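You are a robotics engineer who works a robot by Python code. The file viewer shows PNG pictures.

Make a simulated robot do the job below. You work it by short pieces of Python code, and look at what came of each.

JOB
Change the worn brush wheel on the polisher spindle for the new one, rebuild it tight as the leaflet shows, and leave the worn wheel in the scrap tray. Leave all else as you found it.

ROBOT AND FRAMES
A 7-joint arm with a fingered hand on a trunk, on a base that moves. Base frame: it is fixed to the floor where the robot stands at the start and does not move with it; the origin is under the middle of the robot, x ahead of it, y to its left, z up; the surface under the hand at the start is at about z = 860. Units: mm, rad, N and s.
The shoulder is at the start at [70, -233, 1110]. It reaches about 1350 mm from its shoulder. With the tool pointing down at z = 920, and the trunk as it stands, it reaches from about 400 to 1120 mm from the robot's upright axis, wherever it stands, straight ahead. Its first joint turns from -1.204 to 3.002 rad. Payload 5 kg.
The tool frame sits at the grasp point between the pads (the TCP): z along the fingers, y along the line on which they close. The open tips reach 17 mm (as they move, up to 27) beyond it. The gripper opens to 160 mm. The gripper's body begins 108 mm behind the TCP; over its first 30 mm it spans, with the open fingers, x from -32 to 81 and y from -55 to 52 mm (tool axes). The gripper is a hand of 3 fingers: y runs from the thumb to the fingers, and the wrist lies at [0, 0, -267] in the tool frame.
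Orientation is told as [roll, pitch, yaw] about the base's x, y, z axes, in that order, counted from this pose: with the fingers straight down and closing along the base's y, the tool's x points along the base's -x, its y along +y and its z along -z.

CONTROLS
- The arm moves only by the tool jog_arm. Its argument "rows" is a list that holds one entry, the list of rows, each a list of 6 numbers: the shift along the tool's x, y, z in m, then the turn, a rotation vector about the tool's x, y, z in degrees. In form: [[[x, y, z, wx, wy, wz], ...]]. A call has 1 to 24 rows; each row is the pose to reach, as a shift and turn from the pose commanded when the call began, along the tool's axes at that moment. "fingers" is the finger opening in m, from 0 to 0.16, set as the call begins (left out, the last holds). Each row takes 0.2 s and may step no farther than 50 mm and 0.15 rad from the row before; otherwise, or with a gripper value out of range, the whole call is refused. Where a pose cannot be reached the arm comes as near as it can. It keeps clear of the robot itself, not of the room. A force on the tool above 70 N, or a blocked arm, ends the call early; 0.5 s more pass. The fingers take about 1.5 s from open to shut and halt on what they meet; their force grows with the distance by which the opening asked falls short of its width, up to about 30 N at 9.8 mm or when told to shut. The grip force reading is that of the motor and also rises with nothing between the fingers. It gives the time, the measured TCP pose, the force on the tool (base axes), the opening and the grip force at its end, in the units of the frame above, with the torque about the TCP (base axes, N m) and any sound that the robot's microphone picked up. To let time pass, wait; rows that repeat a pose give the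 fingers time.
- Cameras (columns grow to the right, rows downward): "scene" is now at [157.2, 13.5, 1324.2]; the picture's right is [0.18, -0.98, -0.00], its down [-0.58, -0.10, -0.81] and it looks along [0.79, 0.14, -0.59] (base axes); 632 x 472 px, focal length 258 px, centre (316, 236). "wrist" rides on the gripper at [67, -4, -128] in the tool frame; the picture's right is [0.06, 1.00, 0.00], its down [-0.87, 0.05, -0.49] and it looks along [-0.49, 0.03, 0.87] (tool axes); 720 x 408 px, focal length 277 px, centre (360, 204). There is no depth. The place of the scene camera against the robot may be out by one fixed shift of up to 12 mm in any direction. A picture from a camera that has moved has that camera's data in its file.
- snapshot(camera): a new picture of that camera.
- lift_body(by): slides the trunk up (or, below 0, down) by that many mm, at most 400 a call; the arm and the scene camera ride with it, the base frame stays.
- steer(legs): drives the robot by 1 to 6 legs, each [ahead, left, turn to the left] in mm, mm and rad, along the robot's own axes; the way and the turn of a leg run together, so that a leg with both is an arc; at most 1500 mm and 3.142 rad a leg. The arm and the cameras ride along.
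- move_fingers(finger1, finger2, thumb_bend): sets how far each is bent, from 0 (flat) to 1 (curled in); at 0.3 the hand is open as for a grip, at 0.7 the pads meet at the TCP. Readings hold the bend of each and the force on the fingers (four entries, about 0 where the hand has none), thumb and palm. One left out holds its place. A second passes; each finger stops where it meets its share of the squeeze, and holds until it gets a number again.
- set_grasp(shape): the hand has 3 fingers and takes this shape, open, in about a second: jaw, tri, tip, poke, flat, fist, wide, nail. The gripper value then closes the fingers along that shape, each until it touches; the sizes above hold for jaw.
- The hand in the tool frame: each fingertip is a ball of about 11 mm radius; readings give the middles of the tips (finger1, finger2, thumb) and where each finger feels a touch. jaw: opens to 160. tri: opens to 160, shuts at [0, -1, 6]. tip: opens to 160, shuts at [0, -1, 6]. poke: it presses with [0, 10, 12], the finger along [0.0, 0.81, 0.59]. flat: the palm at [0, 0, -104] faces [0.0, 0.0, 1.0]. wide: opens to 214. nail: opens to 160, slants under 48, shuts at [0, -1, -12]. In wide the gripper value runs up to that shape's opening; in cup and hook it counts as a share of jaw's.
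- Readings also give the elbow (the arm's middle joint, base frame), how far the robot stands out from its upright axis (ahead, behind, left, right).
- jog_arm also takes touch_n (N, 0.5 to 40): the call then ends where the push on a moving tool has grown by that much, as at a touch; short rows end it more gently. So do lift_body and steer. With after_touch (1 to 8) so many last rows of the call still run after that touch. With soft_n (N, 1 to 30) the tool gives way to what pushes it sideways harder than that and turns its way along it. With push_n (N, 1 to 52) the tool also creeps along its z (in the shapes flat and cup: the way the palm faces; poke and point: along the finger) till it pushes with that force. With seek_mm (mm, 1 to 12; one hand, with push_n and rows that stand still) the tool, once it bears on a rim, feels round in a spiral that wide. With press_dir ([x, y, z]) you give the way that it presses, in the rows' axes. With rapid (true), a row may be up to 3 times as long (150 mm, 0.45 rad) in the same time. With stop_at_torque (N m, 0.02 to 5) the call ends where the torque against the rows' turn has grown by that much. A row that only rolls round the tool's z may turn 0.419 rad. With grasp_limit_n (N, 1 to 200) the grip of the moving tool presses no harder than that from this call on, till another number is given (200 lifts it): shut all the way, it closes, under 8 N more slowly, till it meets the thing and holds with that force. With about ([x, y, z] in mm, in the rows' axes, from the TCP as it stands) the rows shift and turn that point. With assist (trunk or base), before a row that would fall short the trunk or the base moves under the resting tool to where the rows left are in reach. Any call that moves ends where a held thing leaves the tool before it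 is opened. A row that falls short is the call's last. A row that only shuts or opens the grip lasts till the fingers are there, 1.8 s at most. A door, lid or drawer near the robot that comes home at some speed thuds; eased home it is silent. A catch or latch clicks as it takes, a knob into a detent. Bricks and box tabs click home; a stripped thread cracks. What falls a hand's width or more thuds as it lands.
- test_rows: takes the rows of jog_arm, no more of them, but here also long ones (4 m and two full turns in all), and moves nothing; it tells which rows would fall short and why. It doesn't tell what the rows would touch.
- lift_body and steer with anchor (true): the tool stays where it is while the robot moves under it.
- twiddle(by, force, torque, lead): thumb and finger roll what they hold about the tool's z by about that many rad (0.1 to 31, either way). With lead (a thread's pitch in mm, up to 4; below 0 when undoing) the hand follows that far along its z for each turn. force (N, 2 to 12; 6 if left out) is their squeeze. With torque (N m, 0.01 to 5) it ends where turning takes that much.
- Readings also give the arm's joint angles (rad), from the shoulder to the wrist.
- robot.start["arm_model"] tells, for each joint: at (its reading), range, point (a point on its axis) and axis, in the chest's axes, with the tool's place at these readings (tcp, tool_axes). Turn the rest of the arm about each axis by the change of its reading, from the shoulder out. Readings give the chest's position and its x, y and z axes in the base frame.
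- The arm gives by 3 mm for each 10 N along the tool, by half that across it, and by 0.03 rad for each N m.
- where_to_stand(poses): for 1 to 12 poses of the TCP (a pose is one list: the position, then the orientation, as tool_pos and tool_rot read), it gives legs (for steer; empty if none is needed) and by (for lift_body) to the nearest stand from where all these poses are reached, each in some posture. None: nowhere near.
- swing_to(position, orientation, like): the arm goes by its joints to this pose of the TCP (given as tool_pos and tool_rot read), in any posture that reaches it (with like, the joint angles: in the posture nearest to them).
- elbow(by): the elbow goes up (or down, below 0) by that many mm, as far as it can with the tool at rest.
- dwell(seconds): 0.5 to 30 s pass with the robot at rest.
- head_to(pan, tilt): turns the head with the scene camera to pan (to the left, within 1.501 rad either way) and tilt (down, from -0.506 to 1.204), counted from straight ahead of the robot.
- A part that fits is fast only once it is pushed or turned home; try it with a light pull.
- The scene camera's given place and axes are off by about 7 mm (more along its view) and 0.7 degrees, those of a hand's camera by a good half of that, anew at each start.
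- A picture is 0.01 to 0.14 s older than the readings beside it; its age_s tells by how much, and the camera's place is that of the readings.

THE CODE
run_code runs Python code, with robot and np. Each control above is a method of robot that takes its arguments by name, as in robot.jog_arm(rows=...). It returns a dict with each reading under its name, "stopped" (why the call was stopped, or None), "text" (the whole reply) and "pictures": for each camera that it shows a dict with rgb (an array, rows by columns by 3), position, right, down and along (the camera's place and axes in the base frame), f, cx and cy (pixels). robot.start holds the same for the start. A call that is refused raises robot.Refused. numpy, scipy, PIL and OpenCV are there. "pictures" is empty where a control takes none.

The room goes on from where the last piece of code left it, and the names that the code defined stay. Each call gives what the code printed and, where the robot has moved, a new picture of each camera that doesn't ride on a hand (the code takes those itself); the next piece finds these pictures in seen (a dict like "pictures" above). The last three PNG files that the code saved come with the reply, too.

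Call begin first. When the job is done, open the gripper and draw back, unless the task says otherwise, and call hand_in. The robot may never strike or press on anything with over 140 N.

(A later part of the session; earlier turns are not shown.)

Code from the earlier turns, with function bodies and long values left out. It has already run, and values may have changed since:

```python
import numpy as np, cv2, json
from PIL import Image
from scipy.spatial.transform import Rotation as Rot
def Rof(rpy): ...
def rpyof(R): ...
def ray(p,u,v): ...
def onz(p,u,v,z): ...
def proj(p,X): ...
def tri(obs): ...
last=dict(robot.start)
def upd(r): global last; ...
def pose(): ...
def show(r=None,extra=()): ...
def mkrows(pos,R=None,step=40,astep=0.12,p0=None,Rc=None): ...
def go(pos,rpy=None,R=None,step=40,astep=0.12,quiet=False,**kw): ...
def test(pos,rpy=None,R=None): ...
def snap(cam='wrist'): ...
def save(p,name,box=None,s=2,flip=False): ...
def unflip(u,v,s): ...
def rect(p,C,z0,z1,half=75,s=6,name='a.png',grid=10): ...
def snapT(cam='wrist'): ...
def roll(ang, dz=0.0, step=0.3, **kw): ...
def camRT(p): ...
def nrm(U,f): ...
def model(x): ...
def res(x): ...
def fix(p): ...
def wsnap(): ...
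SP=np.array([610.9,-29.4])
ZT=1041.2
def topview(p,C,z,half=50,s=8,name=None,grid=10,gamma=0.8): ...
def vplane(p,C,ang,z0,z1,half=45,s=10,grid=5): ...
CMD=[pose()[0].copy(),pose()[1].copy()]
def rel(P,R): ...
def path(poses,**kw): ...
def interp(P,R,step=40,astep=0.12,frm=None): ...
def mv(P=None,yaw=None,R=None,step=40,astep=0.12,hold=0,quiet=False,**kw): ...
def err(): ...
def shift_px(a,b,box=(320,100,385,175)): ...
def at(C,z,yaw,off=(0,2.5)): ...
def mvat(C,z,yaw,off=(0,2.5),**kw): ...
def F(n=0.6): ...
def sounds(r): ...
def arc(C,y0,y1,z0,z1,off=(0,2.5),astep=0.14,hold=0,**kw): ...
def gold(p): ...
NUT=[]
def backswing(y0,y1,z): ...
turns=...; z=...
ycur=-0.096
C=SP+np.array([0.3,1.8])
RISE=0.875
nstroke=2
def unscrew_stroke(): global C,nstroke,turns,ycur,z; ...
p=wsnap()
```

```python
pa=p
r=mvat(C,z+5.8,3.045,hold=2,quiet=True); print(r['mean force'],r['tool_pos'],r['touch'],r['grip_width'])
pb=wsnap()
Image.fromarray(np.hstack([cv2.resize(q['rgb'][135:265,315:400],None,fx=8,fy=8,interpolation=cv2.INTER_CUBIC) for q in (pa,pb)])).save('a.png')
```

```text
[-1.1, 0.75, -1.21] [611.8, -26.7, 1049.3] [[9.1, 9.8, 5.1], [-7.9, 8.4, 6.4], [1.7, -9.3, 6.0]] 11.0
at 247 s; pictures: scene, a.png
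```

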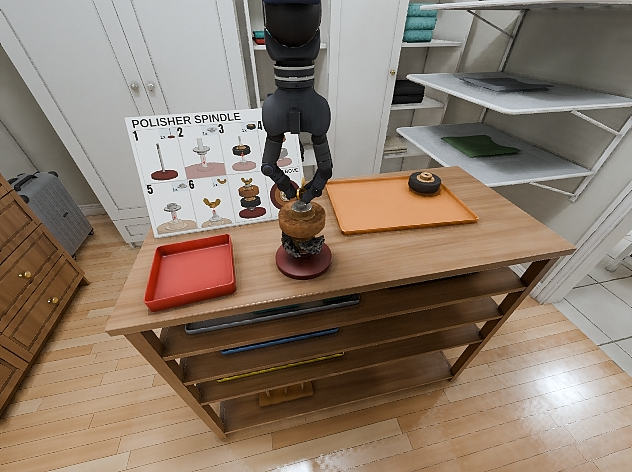

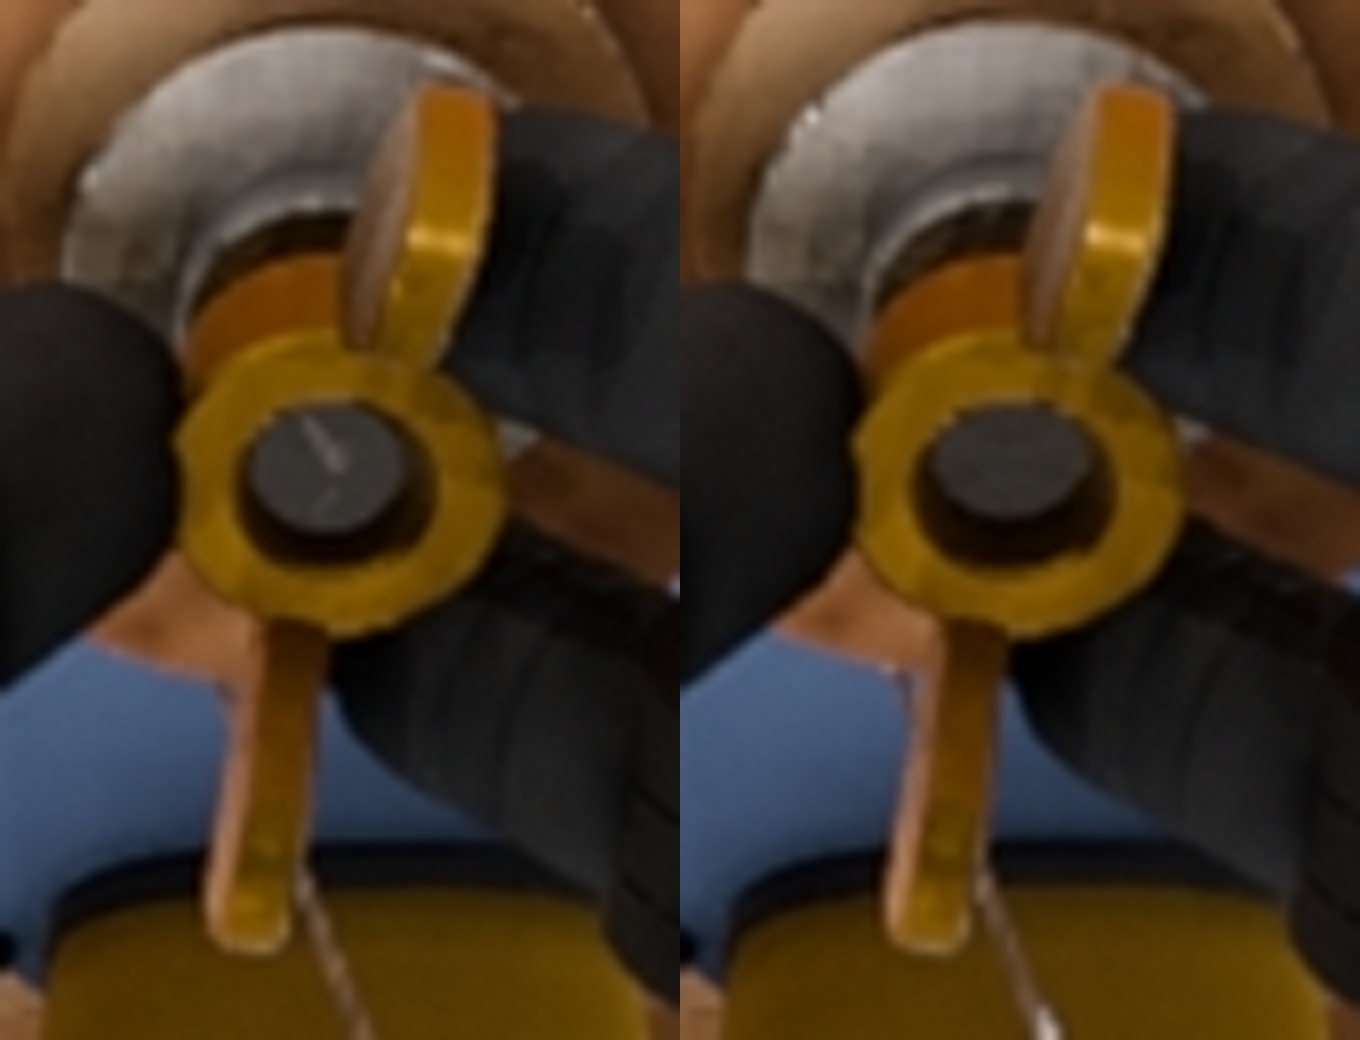

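```python
r=mvat(C,z+24,3.045,step=3,touch_n=5)
r=mvat(C,1090,3.045,step=10)
NUTREF=wsnap(); save(NUTREF,'a.png',box=(240,100,480,300),s=4)
print(r['touch'],r['finger forces'])
r=mv([700,-200,1100],yaw=1.6,step=25)
r=mv([790,-300,1060],yaw=0.0,step=25)
T1=wsnap(); save(T1,'b.png',s=2.2,flip=True)
```

```text
t 249.2 pos [612.3, -25.1, 1069.0] rot [0.001, -0.002, 3.048] F [0.4, 0.6, -1.1] M [-0.01, -0.03, 0.01] w 9.7 gf 11.6 stop: None
t 250.3 pos [611.3, -24.3, 1089.1] rot [0.001, -0.002, 3.048] F [0.3, -0.6, 0.0] M [0.0, 0.02, 0.0] w 9.3 gf 11.6 stop: None
[[10.3, 10.7, 6.1], [-9.6, 9.3, 5.4], [1.1, -8.1, 5.2]] [7.5, 7.0, 0.0, 0.0, 11.0, 0.0]
t 253.3 pos [701.2, -199.8, 1101.1] rot [0.001, 0.007, 1.601] F [0.4, 1.7, -0.5] M [-0.03, 0.0, -0.02] w 9.3 gf 11.4 stop: None
t 256.6 pos [791.2, -301.2, 1061.4] rot [-0.009, -0.001, 0.002] F [0.0, 0.1, -0.4] M [0.0, -0.02, 0.01] w 10.7 gf 11.3 stop: None
at 257 s; pictures: scene, a.png, b.png
```

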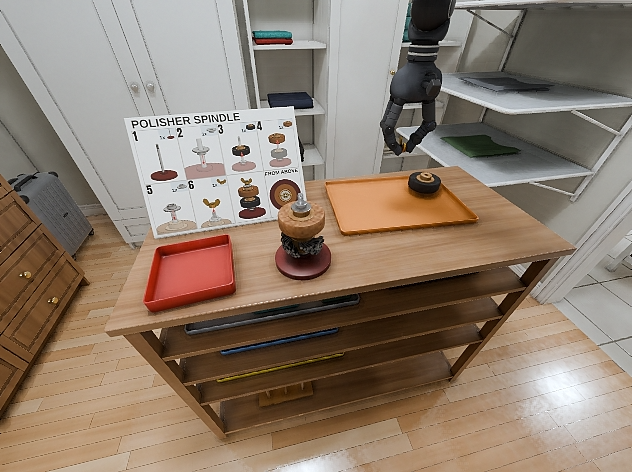

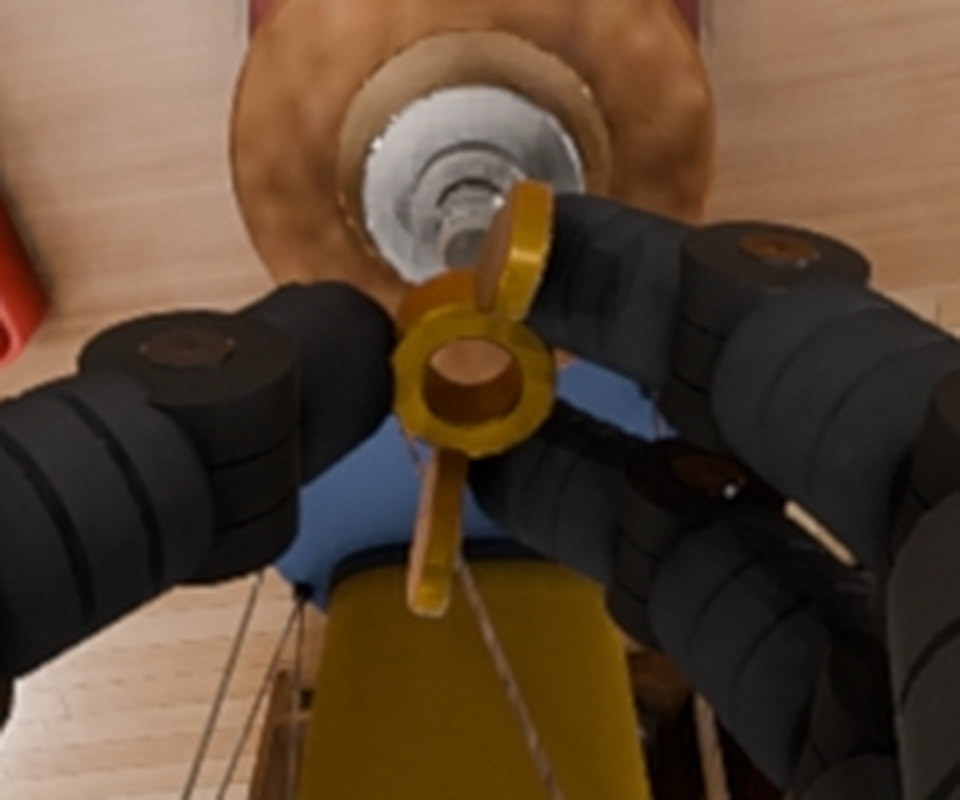

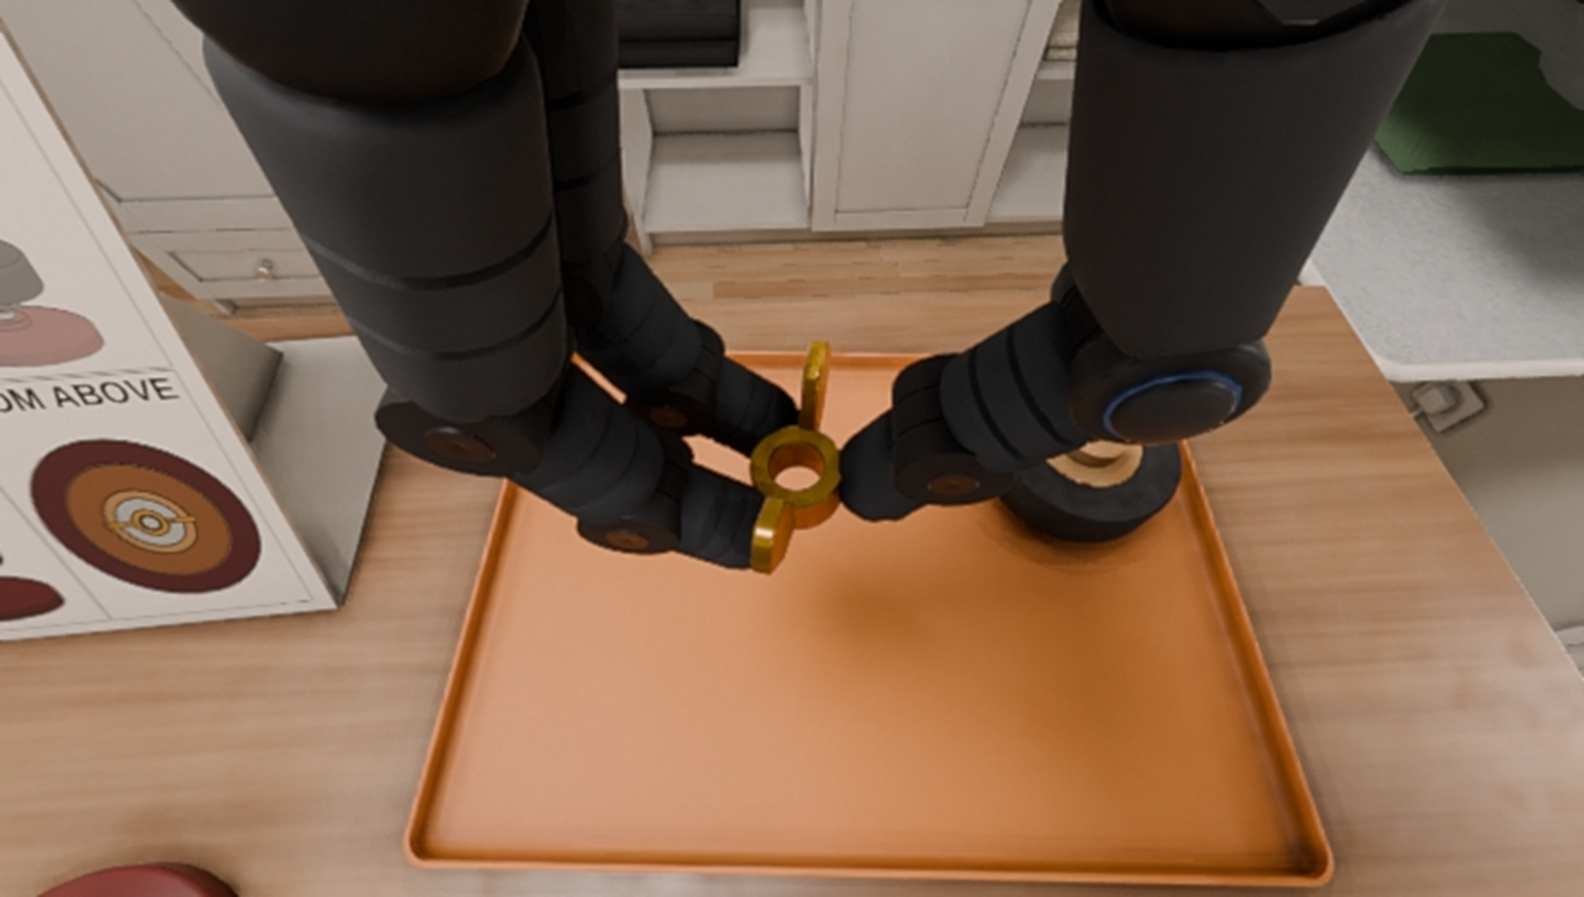

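```python
NP=np.array([750.,-215.])
r=mvat(NP,900,0.0,step=30)
r=mvat(NP,872,0.0,step=1.5,touch_n=2.5)
print(r['text'])
print(F())
p=wsnap(); save(p,'a.png',box=(240,100,480,300),s=4)
```

```text
t 258.4 pos [750.5, -218.2, 900.9] rot [-0.005, 0.0, 0.004] F [0.1, 0.3, -0.3] M [0.0, -0.01, -0.03] w 10.0 gf 8.5 stop: None
t 261.8 pos [750.9, -218.7, 882.4] rot [-0.003, 0.0, 0.004] F [0.4, -1.3, -0.2] M [0.03, 0.01, -0.02] w 10.0 gf 10.1 stop: stopped in row 15: the force on the tool changed by as much as was asked; the commanded pose now lies on the row's line, as far along as the tool got
t: 261.8
tool_pos: [750.9, -218.7, 882.4]
tool_rot: [-0.003, 0.0, 0.004]
force: [0.4, -1.3, -0.2]
moment: [0.03, 0.01, -0.02]
grip_width: 10.0
grip_force: 10.1
shape: jaw
bend: [0.67, 0.68, 0.67]
finger forces: [6.4, 6.0, 0.0, 0.1, 8.8, 0.0]
fingertips: [[15.4, 16.8, 6.5], [-15.5, 13.8, 7.1], [-0.3, -17.9, 5.6]]
touch: [[10.7, 10.0, 5.2], [-10.2, 8.8, 6.6], [0.6, -8.1, 4.9]]
joint angles: [2.217, 0.588, -2.241, 1.874, -1.155, 0.412, 1.19]
elbow: [470.8, -521.3, 1381.6]
joints allow a turn about the tool's z of: [1.745, -4.189]
trunk travel left (down, up): [-501.0, 439.0]
robot x, y, heading: [1.0, -2.0, 0.0]
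stands out: [810.0, 280.0, 280.0, 622.0]
chest position: [5.3, -3.8, 1110.4]
chest axes: [[1.0, 0.0, -0.0045], [0.0, 1.0, 0.0037], [0.0045, -0.0037, 1.0]]
head pan, tilt: [-0.099, 0.7]
stopped in row 15: the force on the tool changed by as much as was asked; the commanded pose now lies on the row's line, as far along as the tool got
(array([-0.3,  1.2, -0.6]), array([0.01, 0.  , 0.  ]))
at 262 s; pictures: scene, a.png
```

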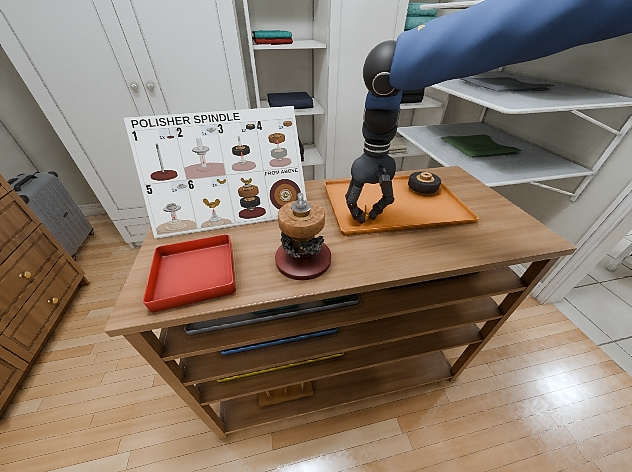

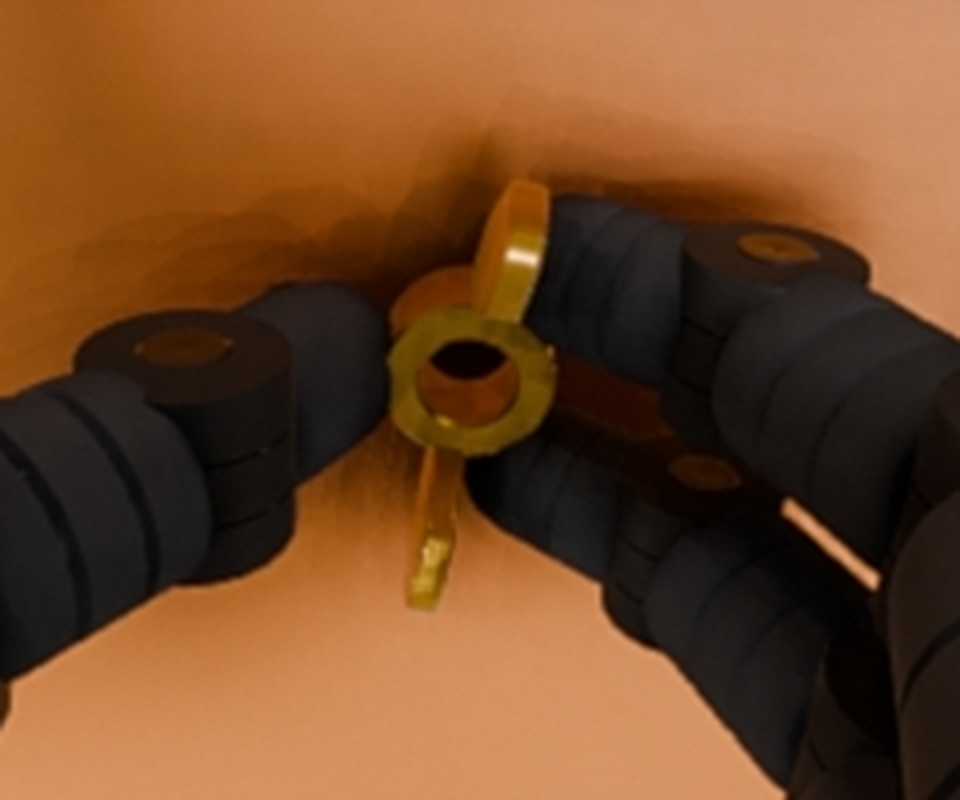

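```python
def path(poses,**kw):
    rows=[rel(P,R) for P,R in poses]
    start=(CMD[0].copy(),CMD[1].copy())
    r=upd(robot.jog_arm(rows=[rows],**kw))
    if 'push_n' in kw or 'soft_n' in kw:
        CMD[0],CMD[1]=pose()
    elif r['stopped']:
        pm,Rm=pose(); best=None
        seq=[start]+list(poses)
        for (pa,Ra),(pb,Rb) in zip(seq[:-1],seq[1:]):
            rv=Rot.from_matrix(Ra.T@Rb).as_rotvec()
            for s in np.linspace(0,1,21):
                P=pa+(pb-pa)*s; R=Ra@Rot.from_rotvec(rv*s).as_matrix()
                c=np.sum((P-pm)**2)+(200*Rot.from_matrix(R.T@Rm).magnitude())**2
                if best is None or c<best[0]: best=(c,P,R)
        CMD[0],CMD[1]=best[1],best[2]
    else:
        CMD[0],CMD[1]=np.array(poses[-1][0],float),poses[-1][1].copy()
    return r
def stepdown(n,dz=1.0,lim=2.5,base=0.,verbose=True):
    for k in range(n):
        r=mv(CMD[0]-[0,0,dz],hold=2,quiet=True)
        f=r['mean force']
        if verbose: print(round(CMD[0][2],1),r['tool_pos'],f,r['moment'])
        if f[2]-base>lim: return True
    return False
stepdown(5,0.8,2)
print(last['touch'],last['finger forces'])
```

```text
881.6 [749.9, -218.0, 883.4] [-0.33, 0.74, 1.7] [-0.05, 0.01, 0.01]
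880.8 [749.9, -218.0, 883.3] [-0.39, -0.31, 3.68] [-0.04, -0.01, -0.01]
[[10.2, 9.8, 6.6], [-8.7, 8.6, 8.1], [1.5, -11.2, 7.1]] [7.7, 8.0, 0.0, 0.0, 13.6, 0.0]
at 264 s; pictures: scene
```

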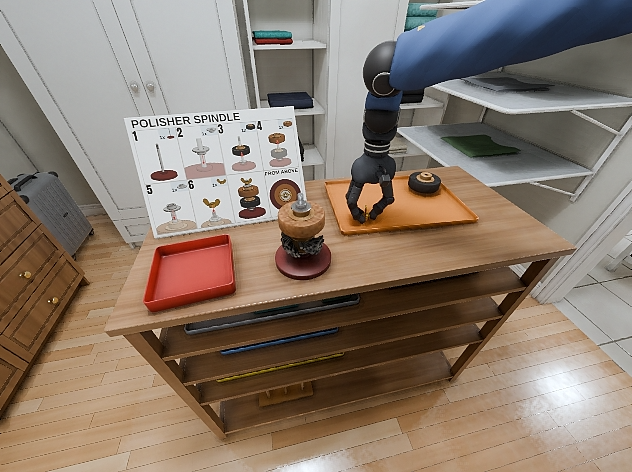

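```python
mv(CMD[0]+[0,0,1.5],quiet=True)
r=mv(fingers=0.018,hold=2); print(sounds(r))
r=mv(fingers=0.034,hold=2)
pa=wsnap()
r=mv(CMD[0]+[0,0,50],step=10)
pb=wsnap()
Image.fromarray(np.hstack([cv2.resize(q['rgb'][90:270,280:440],None,fx=5,fy=5,interpolation=cv2.INTER_CUBIC) for q in (pa,pb)])).save('a.png')
NUTP=(pa,pb)
```

```text
t 266.2 pos [750.0, -217.7, 883.2] rot [-0.003, 0.0, 0.004] F [1.2, 0.7, 2.0] M [0.02, -0.06, 0.02] w 18.5 gf 0.0 stop: None
[]
t 267.3 pos [750.1, -217.7, 883.6] rot [-0.003, 0.0, 0.004] F [0.2, 0.4, 0.1] M [0.03, -0.02, -0.01] w 34.9 gf 0.2 stop: None
t 268.6 pos [750.7, -219.2, 933.6] rot [-0.003, 0.0, 0.004] F [-0.5, 0.6, 0.2] M [0.03, 0.02, -0.02] w 34.6 gf 0.0 stop: None
at 269 s; pictures: scene, a.png
```

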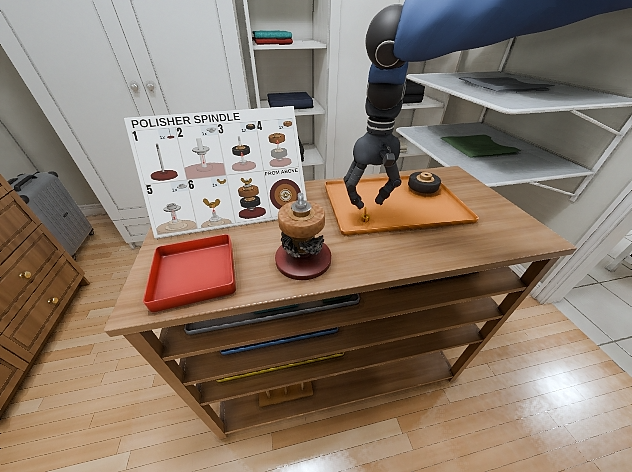

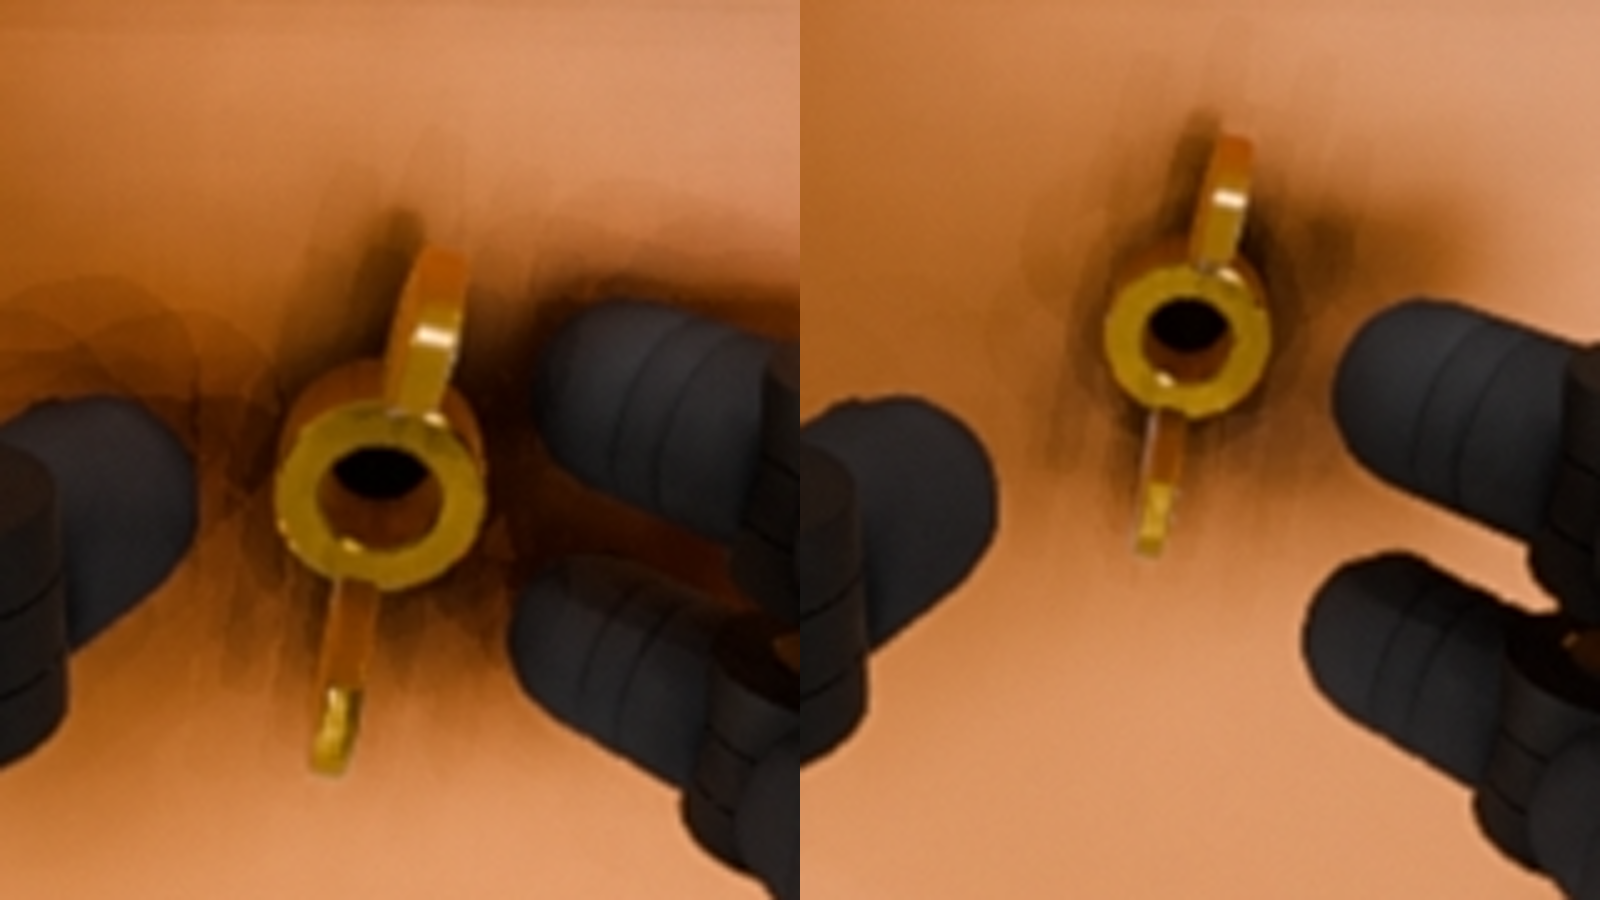

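```python
print(tri([(pa,356,189.4),(pb,357.4,158)]))
mv([750,-215,1100],step=40)
r=mvat(SP,1100,0.0,step=40)
r=mvat(SP,1060,0.0,step=20,fingers=0.05)
p=wsnap()
r=mvat(SP,1031,0.0,step=5,touch_n=3)
p2=wsnap()
Image.fromarray(np.hstack([topview(p,SP,ZT,40),topview(p2,SP,1023.5,40)])).save('a.png')
print(err())
```

```text
(array([ 752.41710187, -216.99615108,  867.07271388]), [array([-0.1, -0. ]), array([0.1, 0. ])])
t 270.1 pos [750.7, -214.6, 1100.1] rot [-0.004, 0.001, 0.003] F [0.3, -0.7, -0.1] M [0.01, 0.02, 0.02] w 34.6 gf 0.0 stop: None
t 271.8 pos [611.7, -32.2, 1099.2] rot [-0.005, -0.002, 0.004] F [-0.2, -0.1, -0.5] M [0.01, 0.06, -0.01] w 34.6 gf 0.0 stop: None
t 272.7 pos [610.9, -31.3, 1061.3] rot [-0.005, 0.0, 0.004] F [-0.2, -0.8, -0.1] M [0.01, -0.03, 0.02] w 49.8 gf 0.1 stop: None
t 274.4 pos [609.9, -31.9, 1030.4] rot [-0.003, 0.0, 0.004] F [0.1, 0.0, -0.7] M [0.02, -0.03, 0.01] w 50.4 gf 0.0 stop: None
[-1.        0.       -0.6      -2.999996 -0.006     3.999997]
at 274 s; pictures: scene, a.png
```

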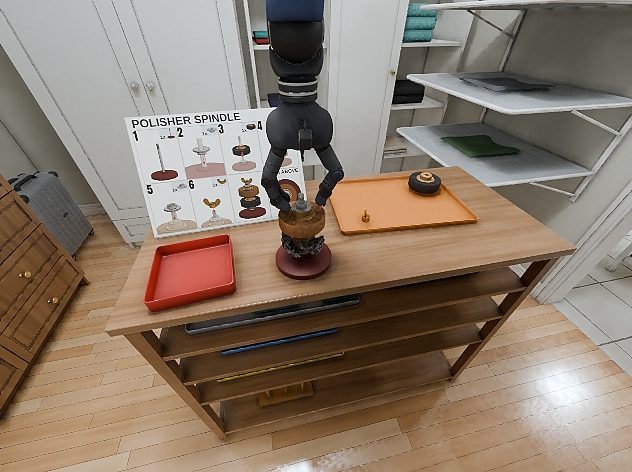

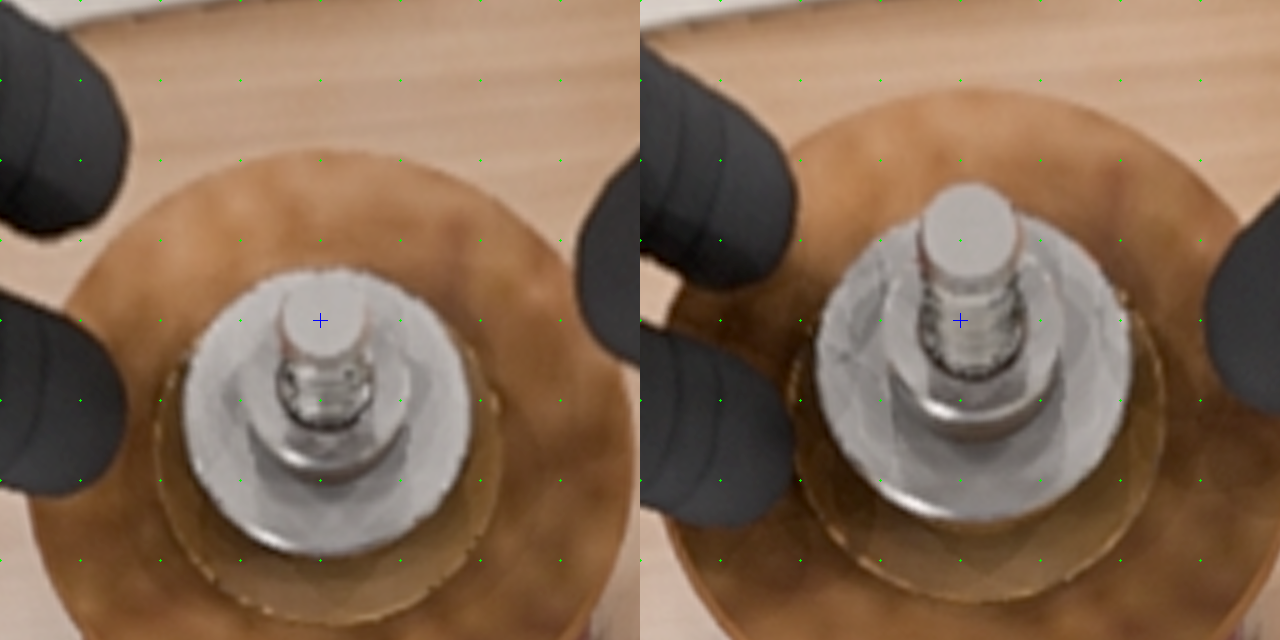

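```python
C=SP+np.array([0,-0.5])
mvat(C,1032.5,0.0,quiet=True)
mv(fingers=0.019,hold=2)
print(last['finger forces'],last['fingertips'])
stepdown(8,0.8,1.2)
print(last.get('touch'),last['finger forces'])
```

```text
t 276.8 pos [610.9, -31.7, 1032.4] rot [-0.003, 0.0, 0.004] F [0.5, 0.2, 0.2] M [0.01, -0.04, 0.03] w 17.9 gf 1.8 stop: None
[0.2, 0.4, 0.1, 0.1, 0.0, 0.0] [[14.9, 18.3, 5.6], [-14.7, 16.2, 5.9], [-0.1, -18.6, 4.4]]
t 277.5 pos [610.9, -31.8, 1032.6] rot [-0.003, 0.0, 0.004] F [0.6, -0.8, 0.9] M [-0.01, 0.04, 0.02] w 19.4 gf 0.0 stop: stopped in row 2: the held thing left the tool; the commanded pose is now the measured one
Traceback (most recent call last):
  File "code30", line 6, in <module>
    stepdown(8,0.8,1.2)
    ~~~~~~~~^^^^^^^^^^^
  File "code27", line 24, in stepdown
    f=r['mean force']
      ~^^^^^^^^^^^^^^
KeyError: 'mean force'
at 278 s; pictures: scene
```

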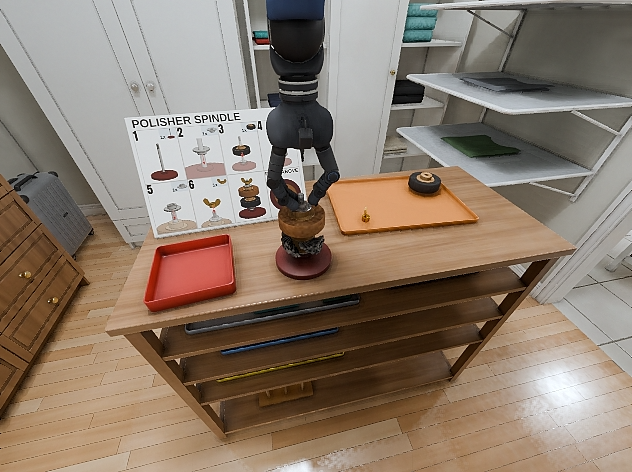

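```python
CMD[0],CMD[1]=pose()
def stepdown(n,dz=1.0,lim=2.5,base=0.,verbose=True):
    for k in range(n):
        r=mv(CMD[0]-[0,0,dz],hold=2,quiet=True)
        f=r.get('mean force',r['force'])
        if verbose: print(round(CMD[0][2],1),r['tool_pos'],f,r['moment'])
        if f[2]-base>lim or r['stopped']: return True
    return False
stepdown(8,0.8,1.2)
print(last.get('touch'),last['finger forces'])
p=wsnap(); save(p,'a.png',box=(240,100,480,300),s=4)
```

```text
1031.8 [610.3, -31.8, 1033.3] [0.69, 0.02, 2.47] [0.06, 0.0, 0.0]
[[11.5, 18.0, 17.7], [-12.7, 18.1, 17.9], None] [1.4, 2.0, 0.0, 0.0, 0.2, 0.1]
at 279 s; pictures: scene, a.png
```

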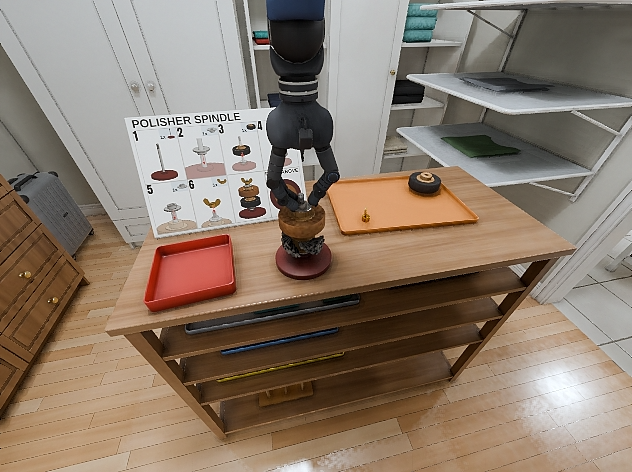

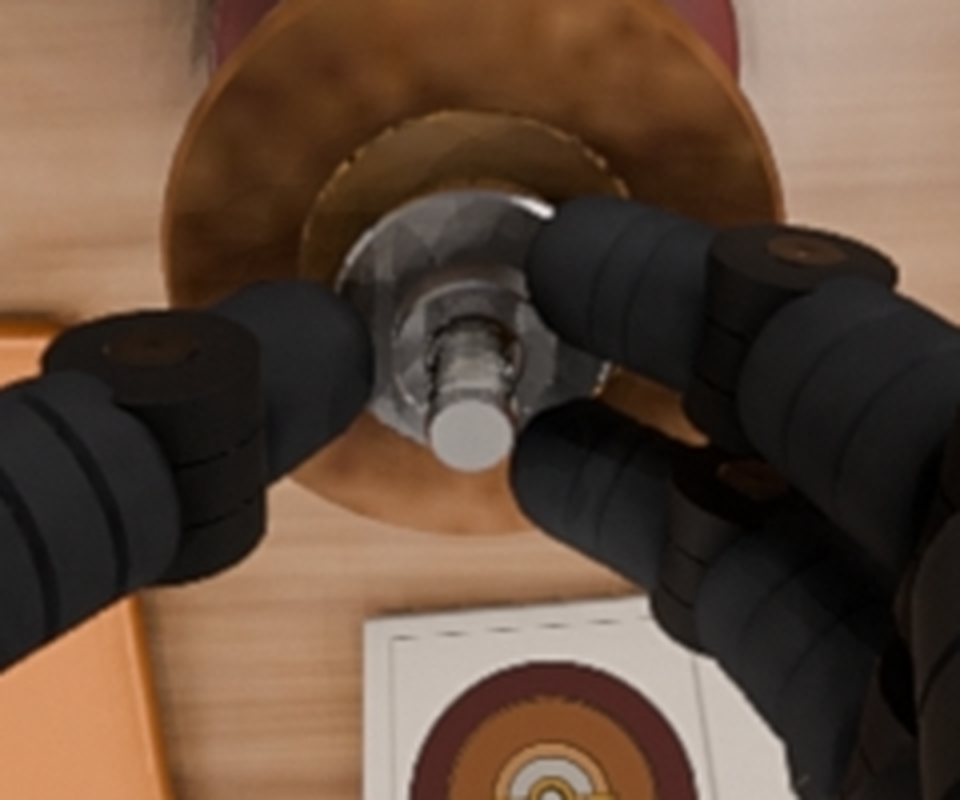

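```python
mv(CMD[0]+[0,0,0.6],quiet=True)
r=mv(fingers=0.0,grasp_limit_n=8,hold=3)
print(r.get('touch'),r['finger forces'],r['fingertips'],r.get('mean force'))
pa=wsnap()
r=mv(CMD[0]+[0,0,6],step=1.5,hold=2)
print(r.get('touch'),r['finger forces'],r['fingertips'],r.get('mean force'))
pb=wsnap()
Image.fromarray(np.hstack([cv2.resize(q['rgb'][110:250,290:430],None,fx=5.5,fy=5.5,interpolation=cv2.INTER_CUBIC) for q in (pa,pb)])).save('a.png')
```

```text
t 280.0 pos [610.7, -31.7, 1033.5] rot [-0.004, 0.0, 0.005] F [-1.1, 0.1, 1.2] M [0.03, 0.0, 0.0] w 11.7 gf 5.5 stop: None
[[10.3, 9.6, 10.5], [-9.0, 10.3, 8.6], [0.6, -7.9, 9.6]] [2.7, 1.9, 0.1, 0.0, 4.2, 0.0] [[14.4, 16.0, 6.1], [-15.5, 15.3, 6.5], [-0.5, -16.4, 3.7]] [0.47, 0.16, 2.24]
t 281.7 pos [611.0, -32.0, 1039.4] rot [-0.002, 0.0, 0.005] F [0.1, 0.2, -0.7] M [0.09, -0.01, 0.01] w 7.0 gf 7.2 stop: stopped in row 6: the held thing left the tool; the commanded pose is now the measured one
[[9.4, 9.0, 16.4], [-9.2, 8.8, 17.1], [1.2, -2.9, 3.3]] [2.6, 2.5, 0.0, 0.0, 3.8, 0.0] [[14.5, 11.9, 5.7], [-15.1, 12.1, 5.2], [0.0, -13.0, 2.7]] [-0.16, -1.12, -0.74]
at 282 s; pictures: scene, a.png
```

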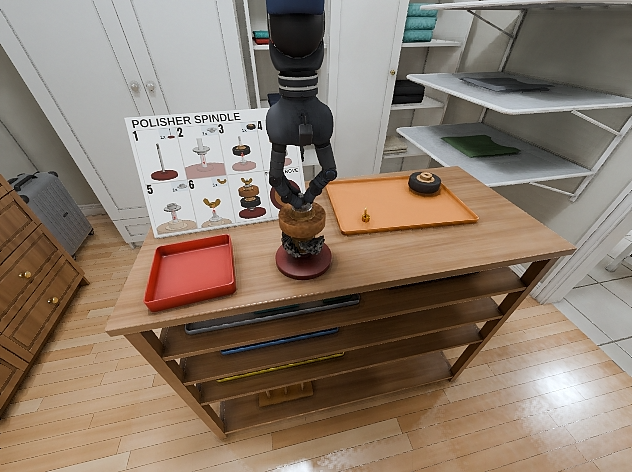

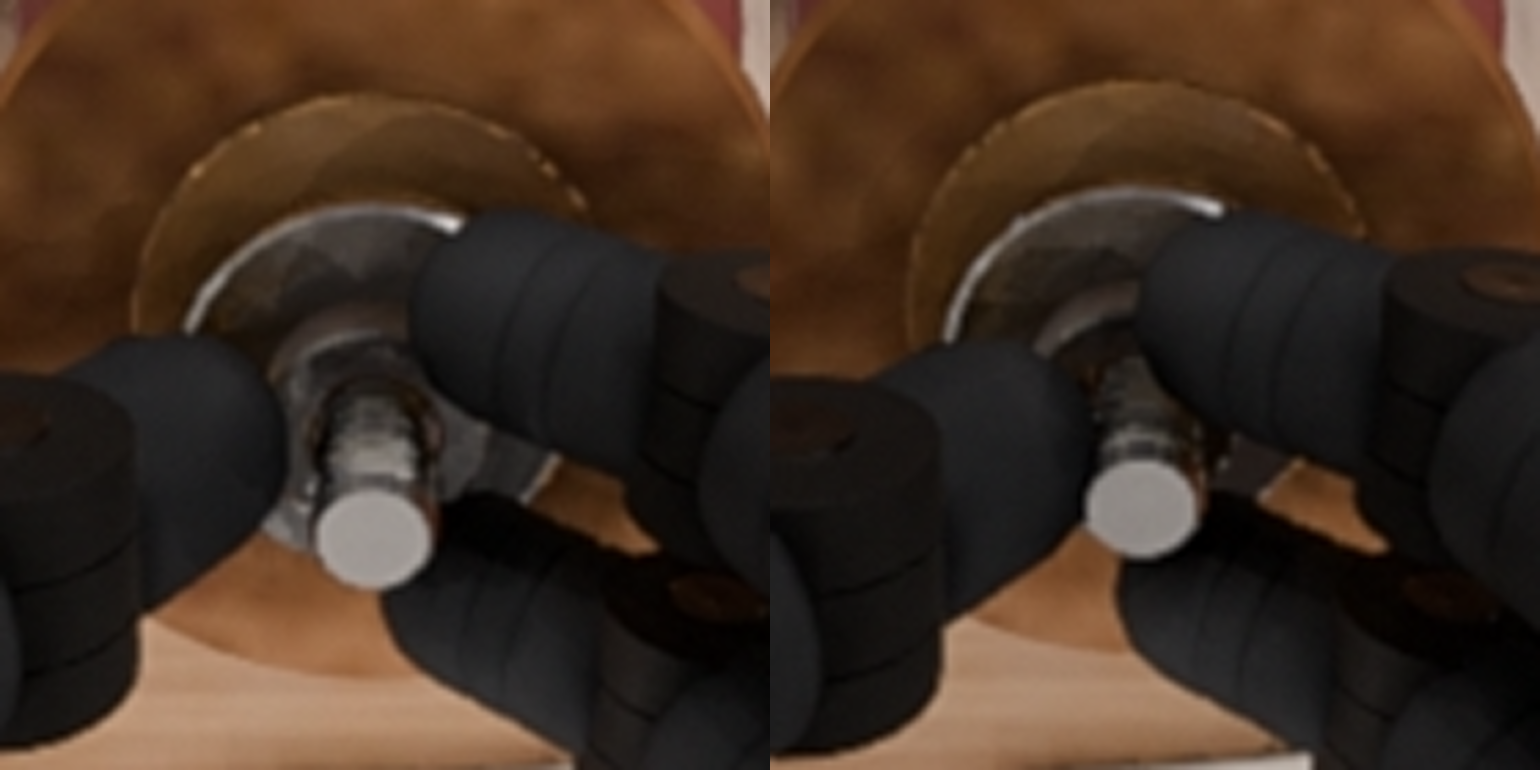

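```python
CMD[0],CMD[1]=pose()
mv(fingers=0.04,quiet=True)
mvat(C,1085,0.0,step=15)
upd(robot.set_grasp(shape='nail'))
r=mv(fingers=0.026,hold=2); print(r['fingertips'])
r=mvat(C,1030,0.0,step=10,touch_n=3)
r=mvat(C,1008,0.0,step=1.0,touch_n=2)
print(r.get('touch'),r['finger forces'],r['fingertips'])
stepdown(3,0.7,1.2)
print(last.get('touch'),last['finger forces'])
p=wsnap(); save(p,'a.png',box=(240,100,480,300),s=4)
```

```text
t 286.4 pos [611.0, -32.8, 1084.4] rot [-0.002, -0.002, -0.005] F [0.9, -0.9, 0.7] M [0.04, 0.01, 0.02] w 40.0 gf 0.0 stop: None
t 290.2 pos [610.7, -32.9, 1084.4] rot [-0.002, -0.002, -0.005] F [-0.6, 0.6, 0.5] M [-0.01, -0.01, -0.02] w 26.5 gf 0.0 stop: None
[[15.4, 22.9, -11.6], [-15.4, 23.8, -11.9], [-0.3, -24.7, -12.8]]
t 293.1 pos [610.1, -31.5, 1028.5] rot [-0.002, -0.002, -0.005] F [-0.4, -0.6, -0.1] M [-0.01, -0.01, -0.01] w 26.5 gf 0.2 stop: None
t 297.1 pos [611.4, -31.6, 1012.8] rot [0.0, 0.0, -0.005] F [-0.6, 0.6, 1.0] M [-0.01, 0.01, 0.01] w 26.7 gf 0.1 stop: stopped in row 18: the force on the tool changed by as much as was asked; the commanded pose now lies on the row's line, as far along as the tool got
[[12.3, 17.3, -0.7], None, None] [0.8, 0.0, 0.1, 0.0, 0.0, 0.0] [[15.4, 24.1, -12.7], [-15.4, 23.8, -11.9], [-0.3, -24.7, -12.8]]
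1012.1 [611.2, -31.5, 1012.8] [0.24, -0.12, 1.36] [-0.02, 0.01, 0.0]
[[11.9, 17.2, -0.7], None, None] [1.3, 0.1, 0.0, 0.0, 0.0, 0.0]
at 298 s; pictures: scene, a.png
```

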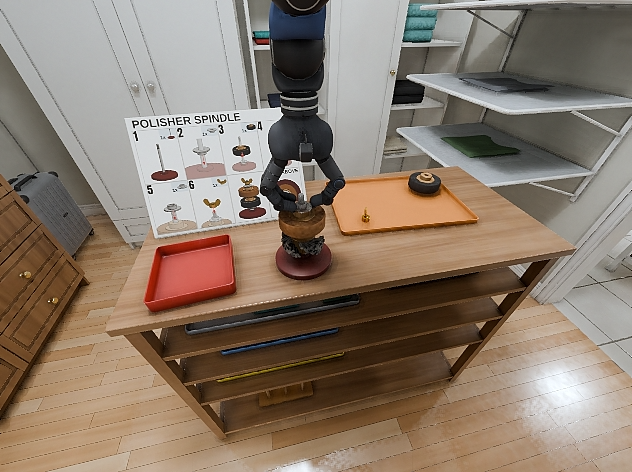

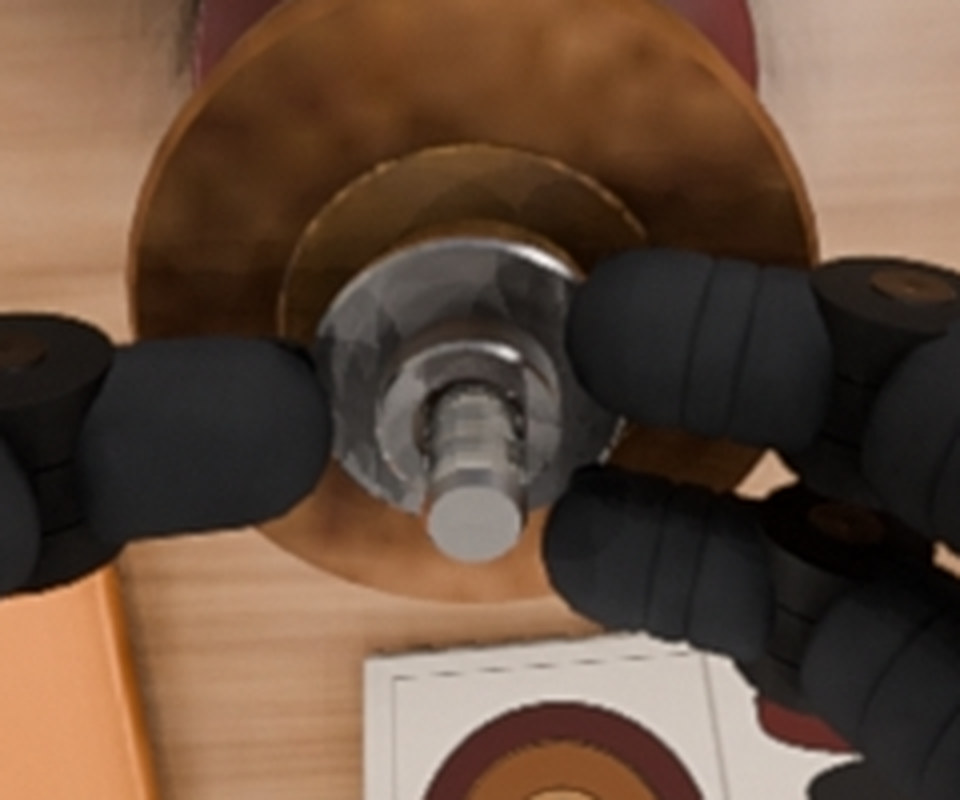

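```python
r=mv(fingers=0.0,grasp_limit_n=7,hold=3)
print(r.get('touch'),r['finger forces'],r['fingertips'],r.get('mean force'))
pa=wsnap()
r=mv(CMD[0]+[0,0,7],step=1.5,hold=2)
print(r.get('touch'),r['finger forces'],r['fingertips'],r.get('mean force'))
pb=wsnap()
Image.fromarray(np.hstack([cv2.resize(q['rgb'][120:260,290:430],None,fx=5.5,fy=5.5,interpolation=cv2.INTER_CUBIC) for q in (pa,pb)])).save('a.png')
```

```text
t 299.3 pos [609.9, -32.4, 1013.2] rot [0.0, -0.002, -0.005] F [2.5, 1.4, 0.9] M [0.06, -0.02, -0.02] w 14.5 gf 6.7 stop: None
[[8.6, 11.0, -8.6], [-9.9, 10.3, -4.8], [0.3, -8.4, -10.8]] [1.2, 3.9, 0.0, 0.0, 3.4, 0.0] [[15.0, 17.6, -11.7], [-15.6, 16.5, -11.9], [0.6, -18.5, -13.6]] [0.37, 0.08, 2.06]
t 300.8 pos [610.9, -31.9, 1018.7] rot [0.0, 0.0, -0.005] F [3.6, 1.0, -1.6] M [-0.02, 0.03, 0.01] w 12.8 gf 6.3 stop: None
[[9.0, 10.5, -4.0], [-9.0, 8.3, -3.0], [1.0, -8.8, -9.7]] [1.6, 4.9, 0.0, 0.1, 3.7, 0.0] [[15.4, 17.4, -11.8], [-15.0, 15.4, -11.6], [-0.4, -16.4, -14.0]] [3.33, 0.55, -1.61]
at 301 s; pictures: scene, a.png
```

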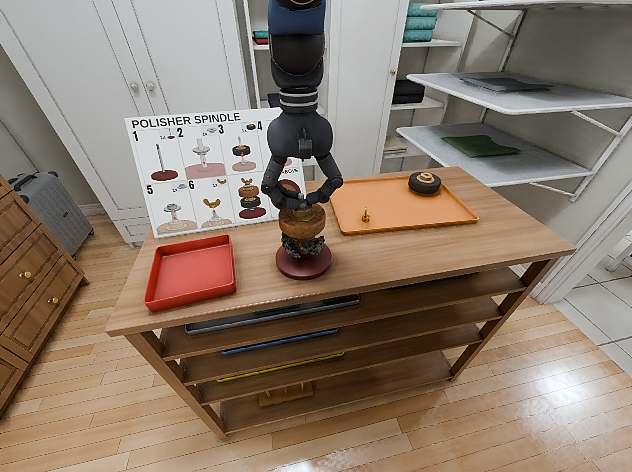

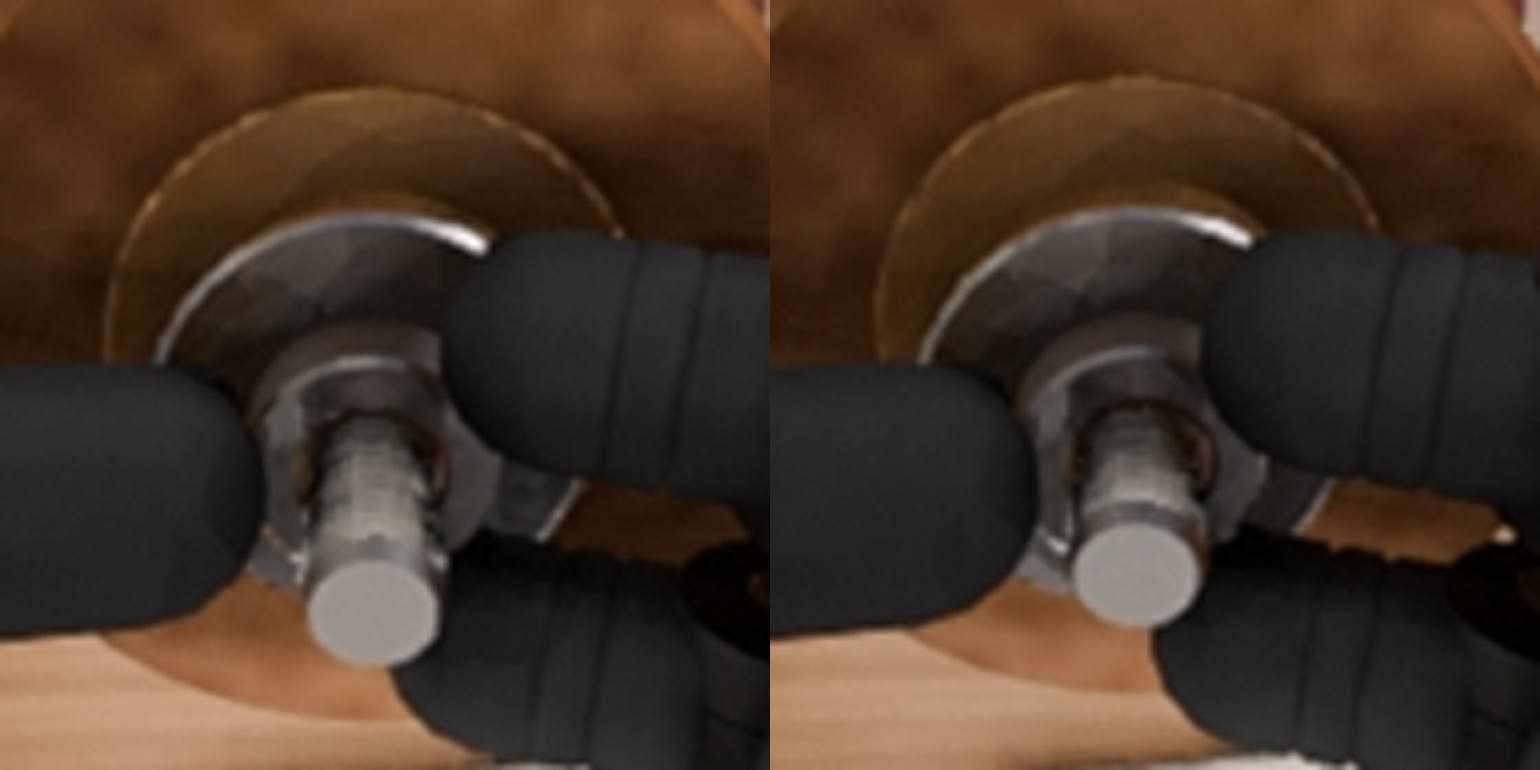

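```python
r=mv(CMD[0]-[0,0,5.0],step=1.5)
mv(fingers=0.035,quiet=True,hold=1)
mvat(C,1085,0.0,step=15)
upd(robot.set_grasp(shape='jaw'))
mv(fingers=0.06,quiet=True,hold=1)
OFF_FL=(0,1.3)
r=mvat(C,1040,0.0,off=OFF_FL,step=15)
r=mvat(C,1018,0.0,off=OFF_FL,step=3,touch_n=2.5)
print(r['fingertips'])
p=wsnap(); save(p,'a.png',box=(240,100,480,300),s=4)
```

```text
t 301.8 pos [611.4, -32.2, 1014.9] rot [0.0, -0.002, -0.005] F [3.7, 3.2, 2.4] M [0.05, -0.01, 0.01] w 12.8 gf 7.4 stop: None
t 305.3 pos [611.4, -32.3, 1085.9] rot [0.0, -0.002, -0.005] F [-0.5, -0.6, 0.0] M [-0.01, 0.02, 0.03] w 32.4 gf 0.1 stop: None
t 310.2 pos [610.9, -31.7, 1041.8] rot [-0.002, 0.0, -0.005] F [0.8, 0.5, 0.9] M [-0.01, -0.04, -0.02] w 60.5 gf 0.0 stop: None
t 312.3 pos [610.1, -31.4, 1016.5] rot [-0.002, -0.002, -0.005] F [0.1, 0.4, -0.9] M [0.0, 0.01, 0.01] w 60.5 gf 0.2 stop: None
[[14.6, 40.1, 6.9], [-14.8, 40.2, 6.6], [0.0, -42.0, 4.4]]
at 312 s; pictures: scene, a.png
```

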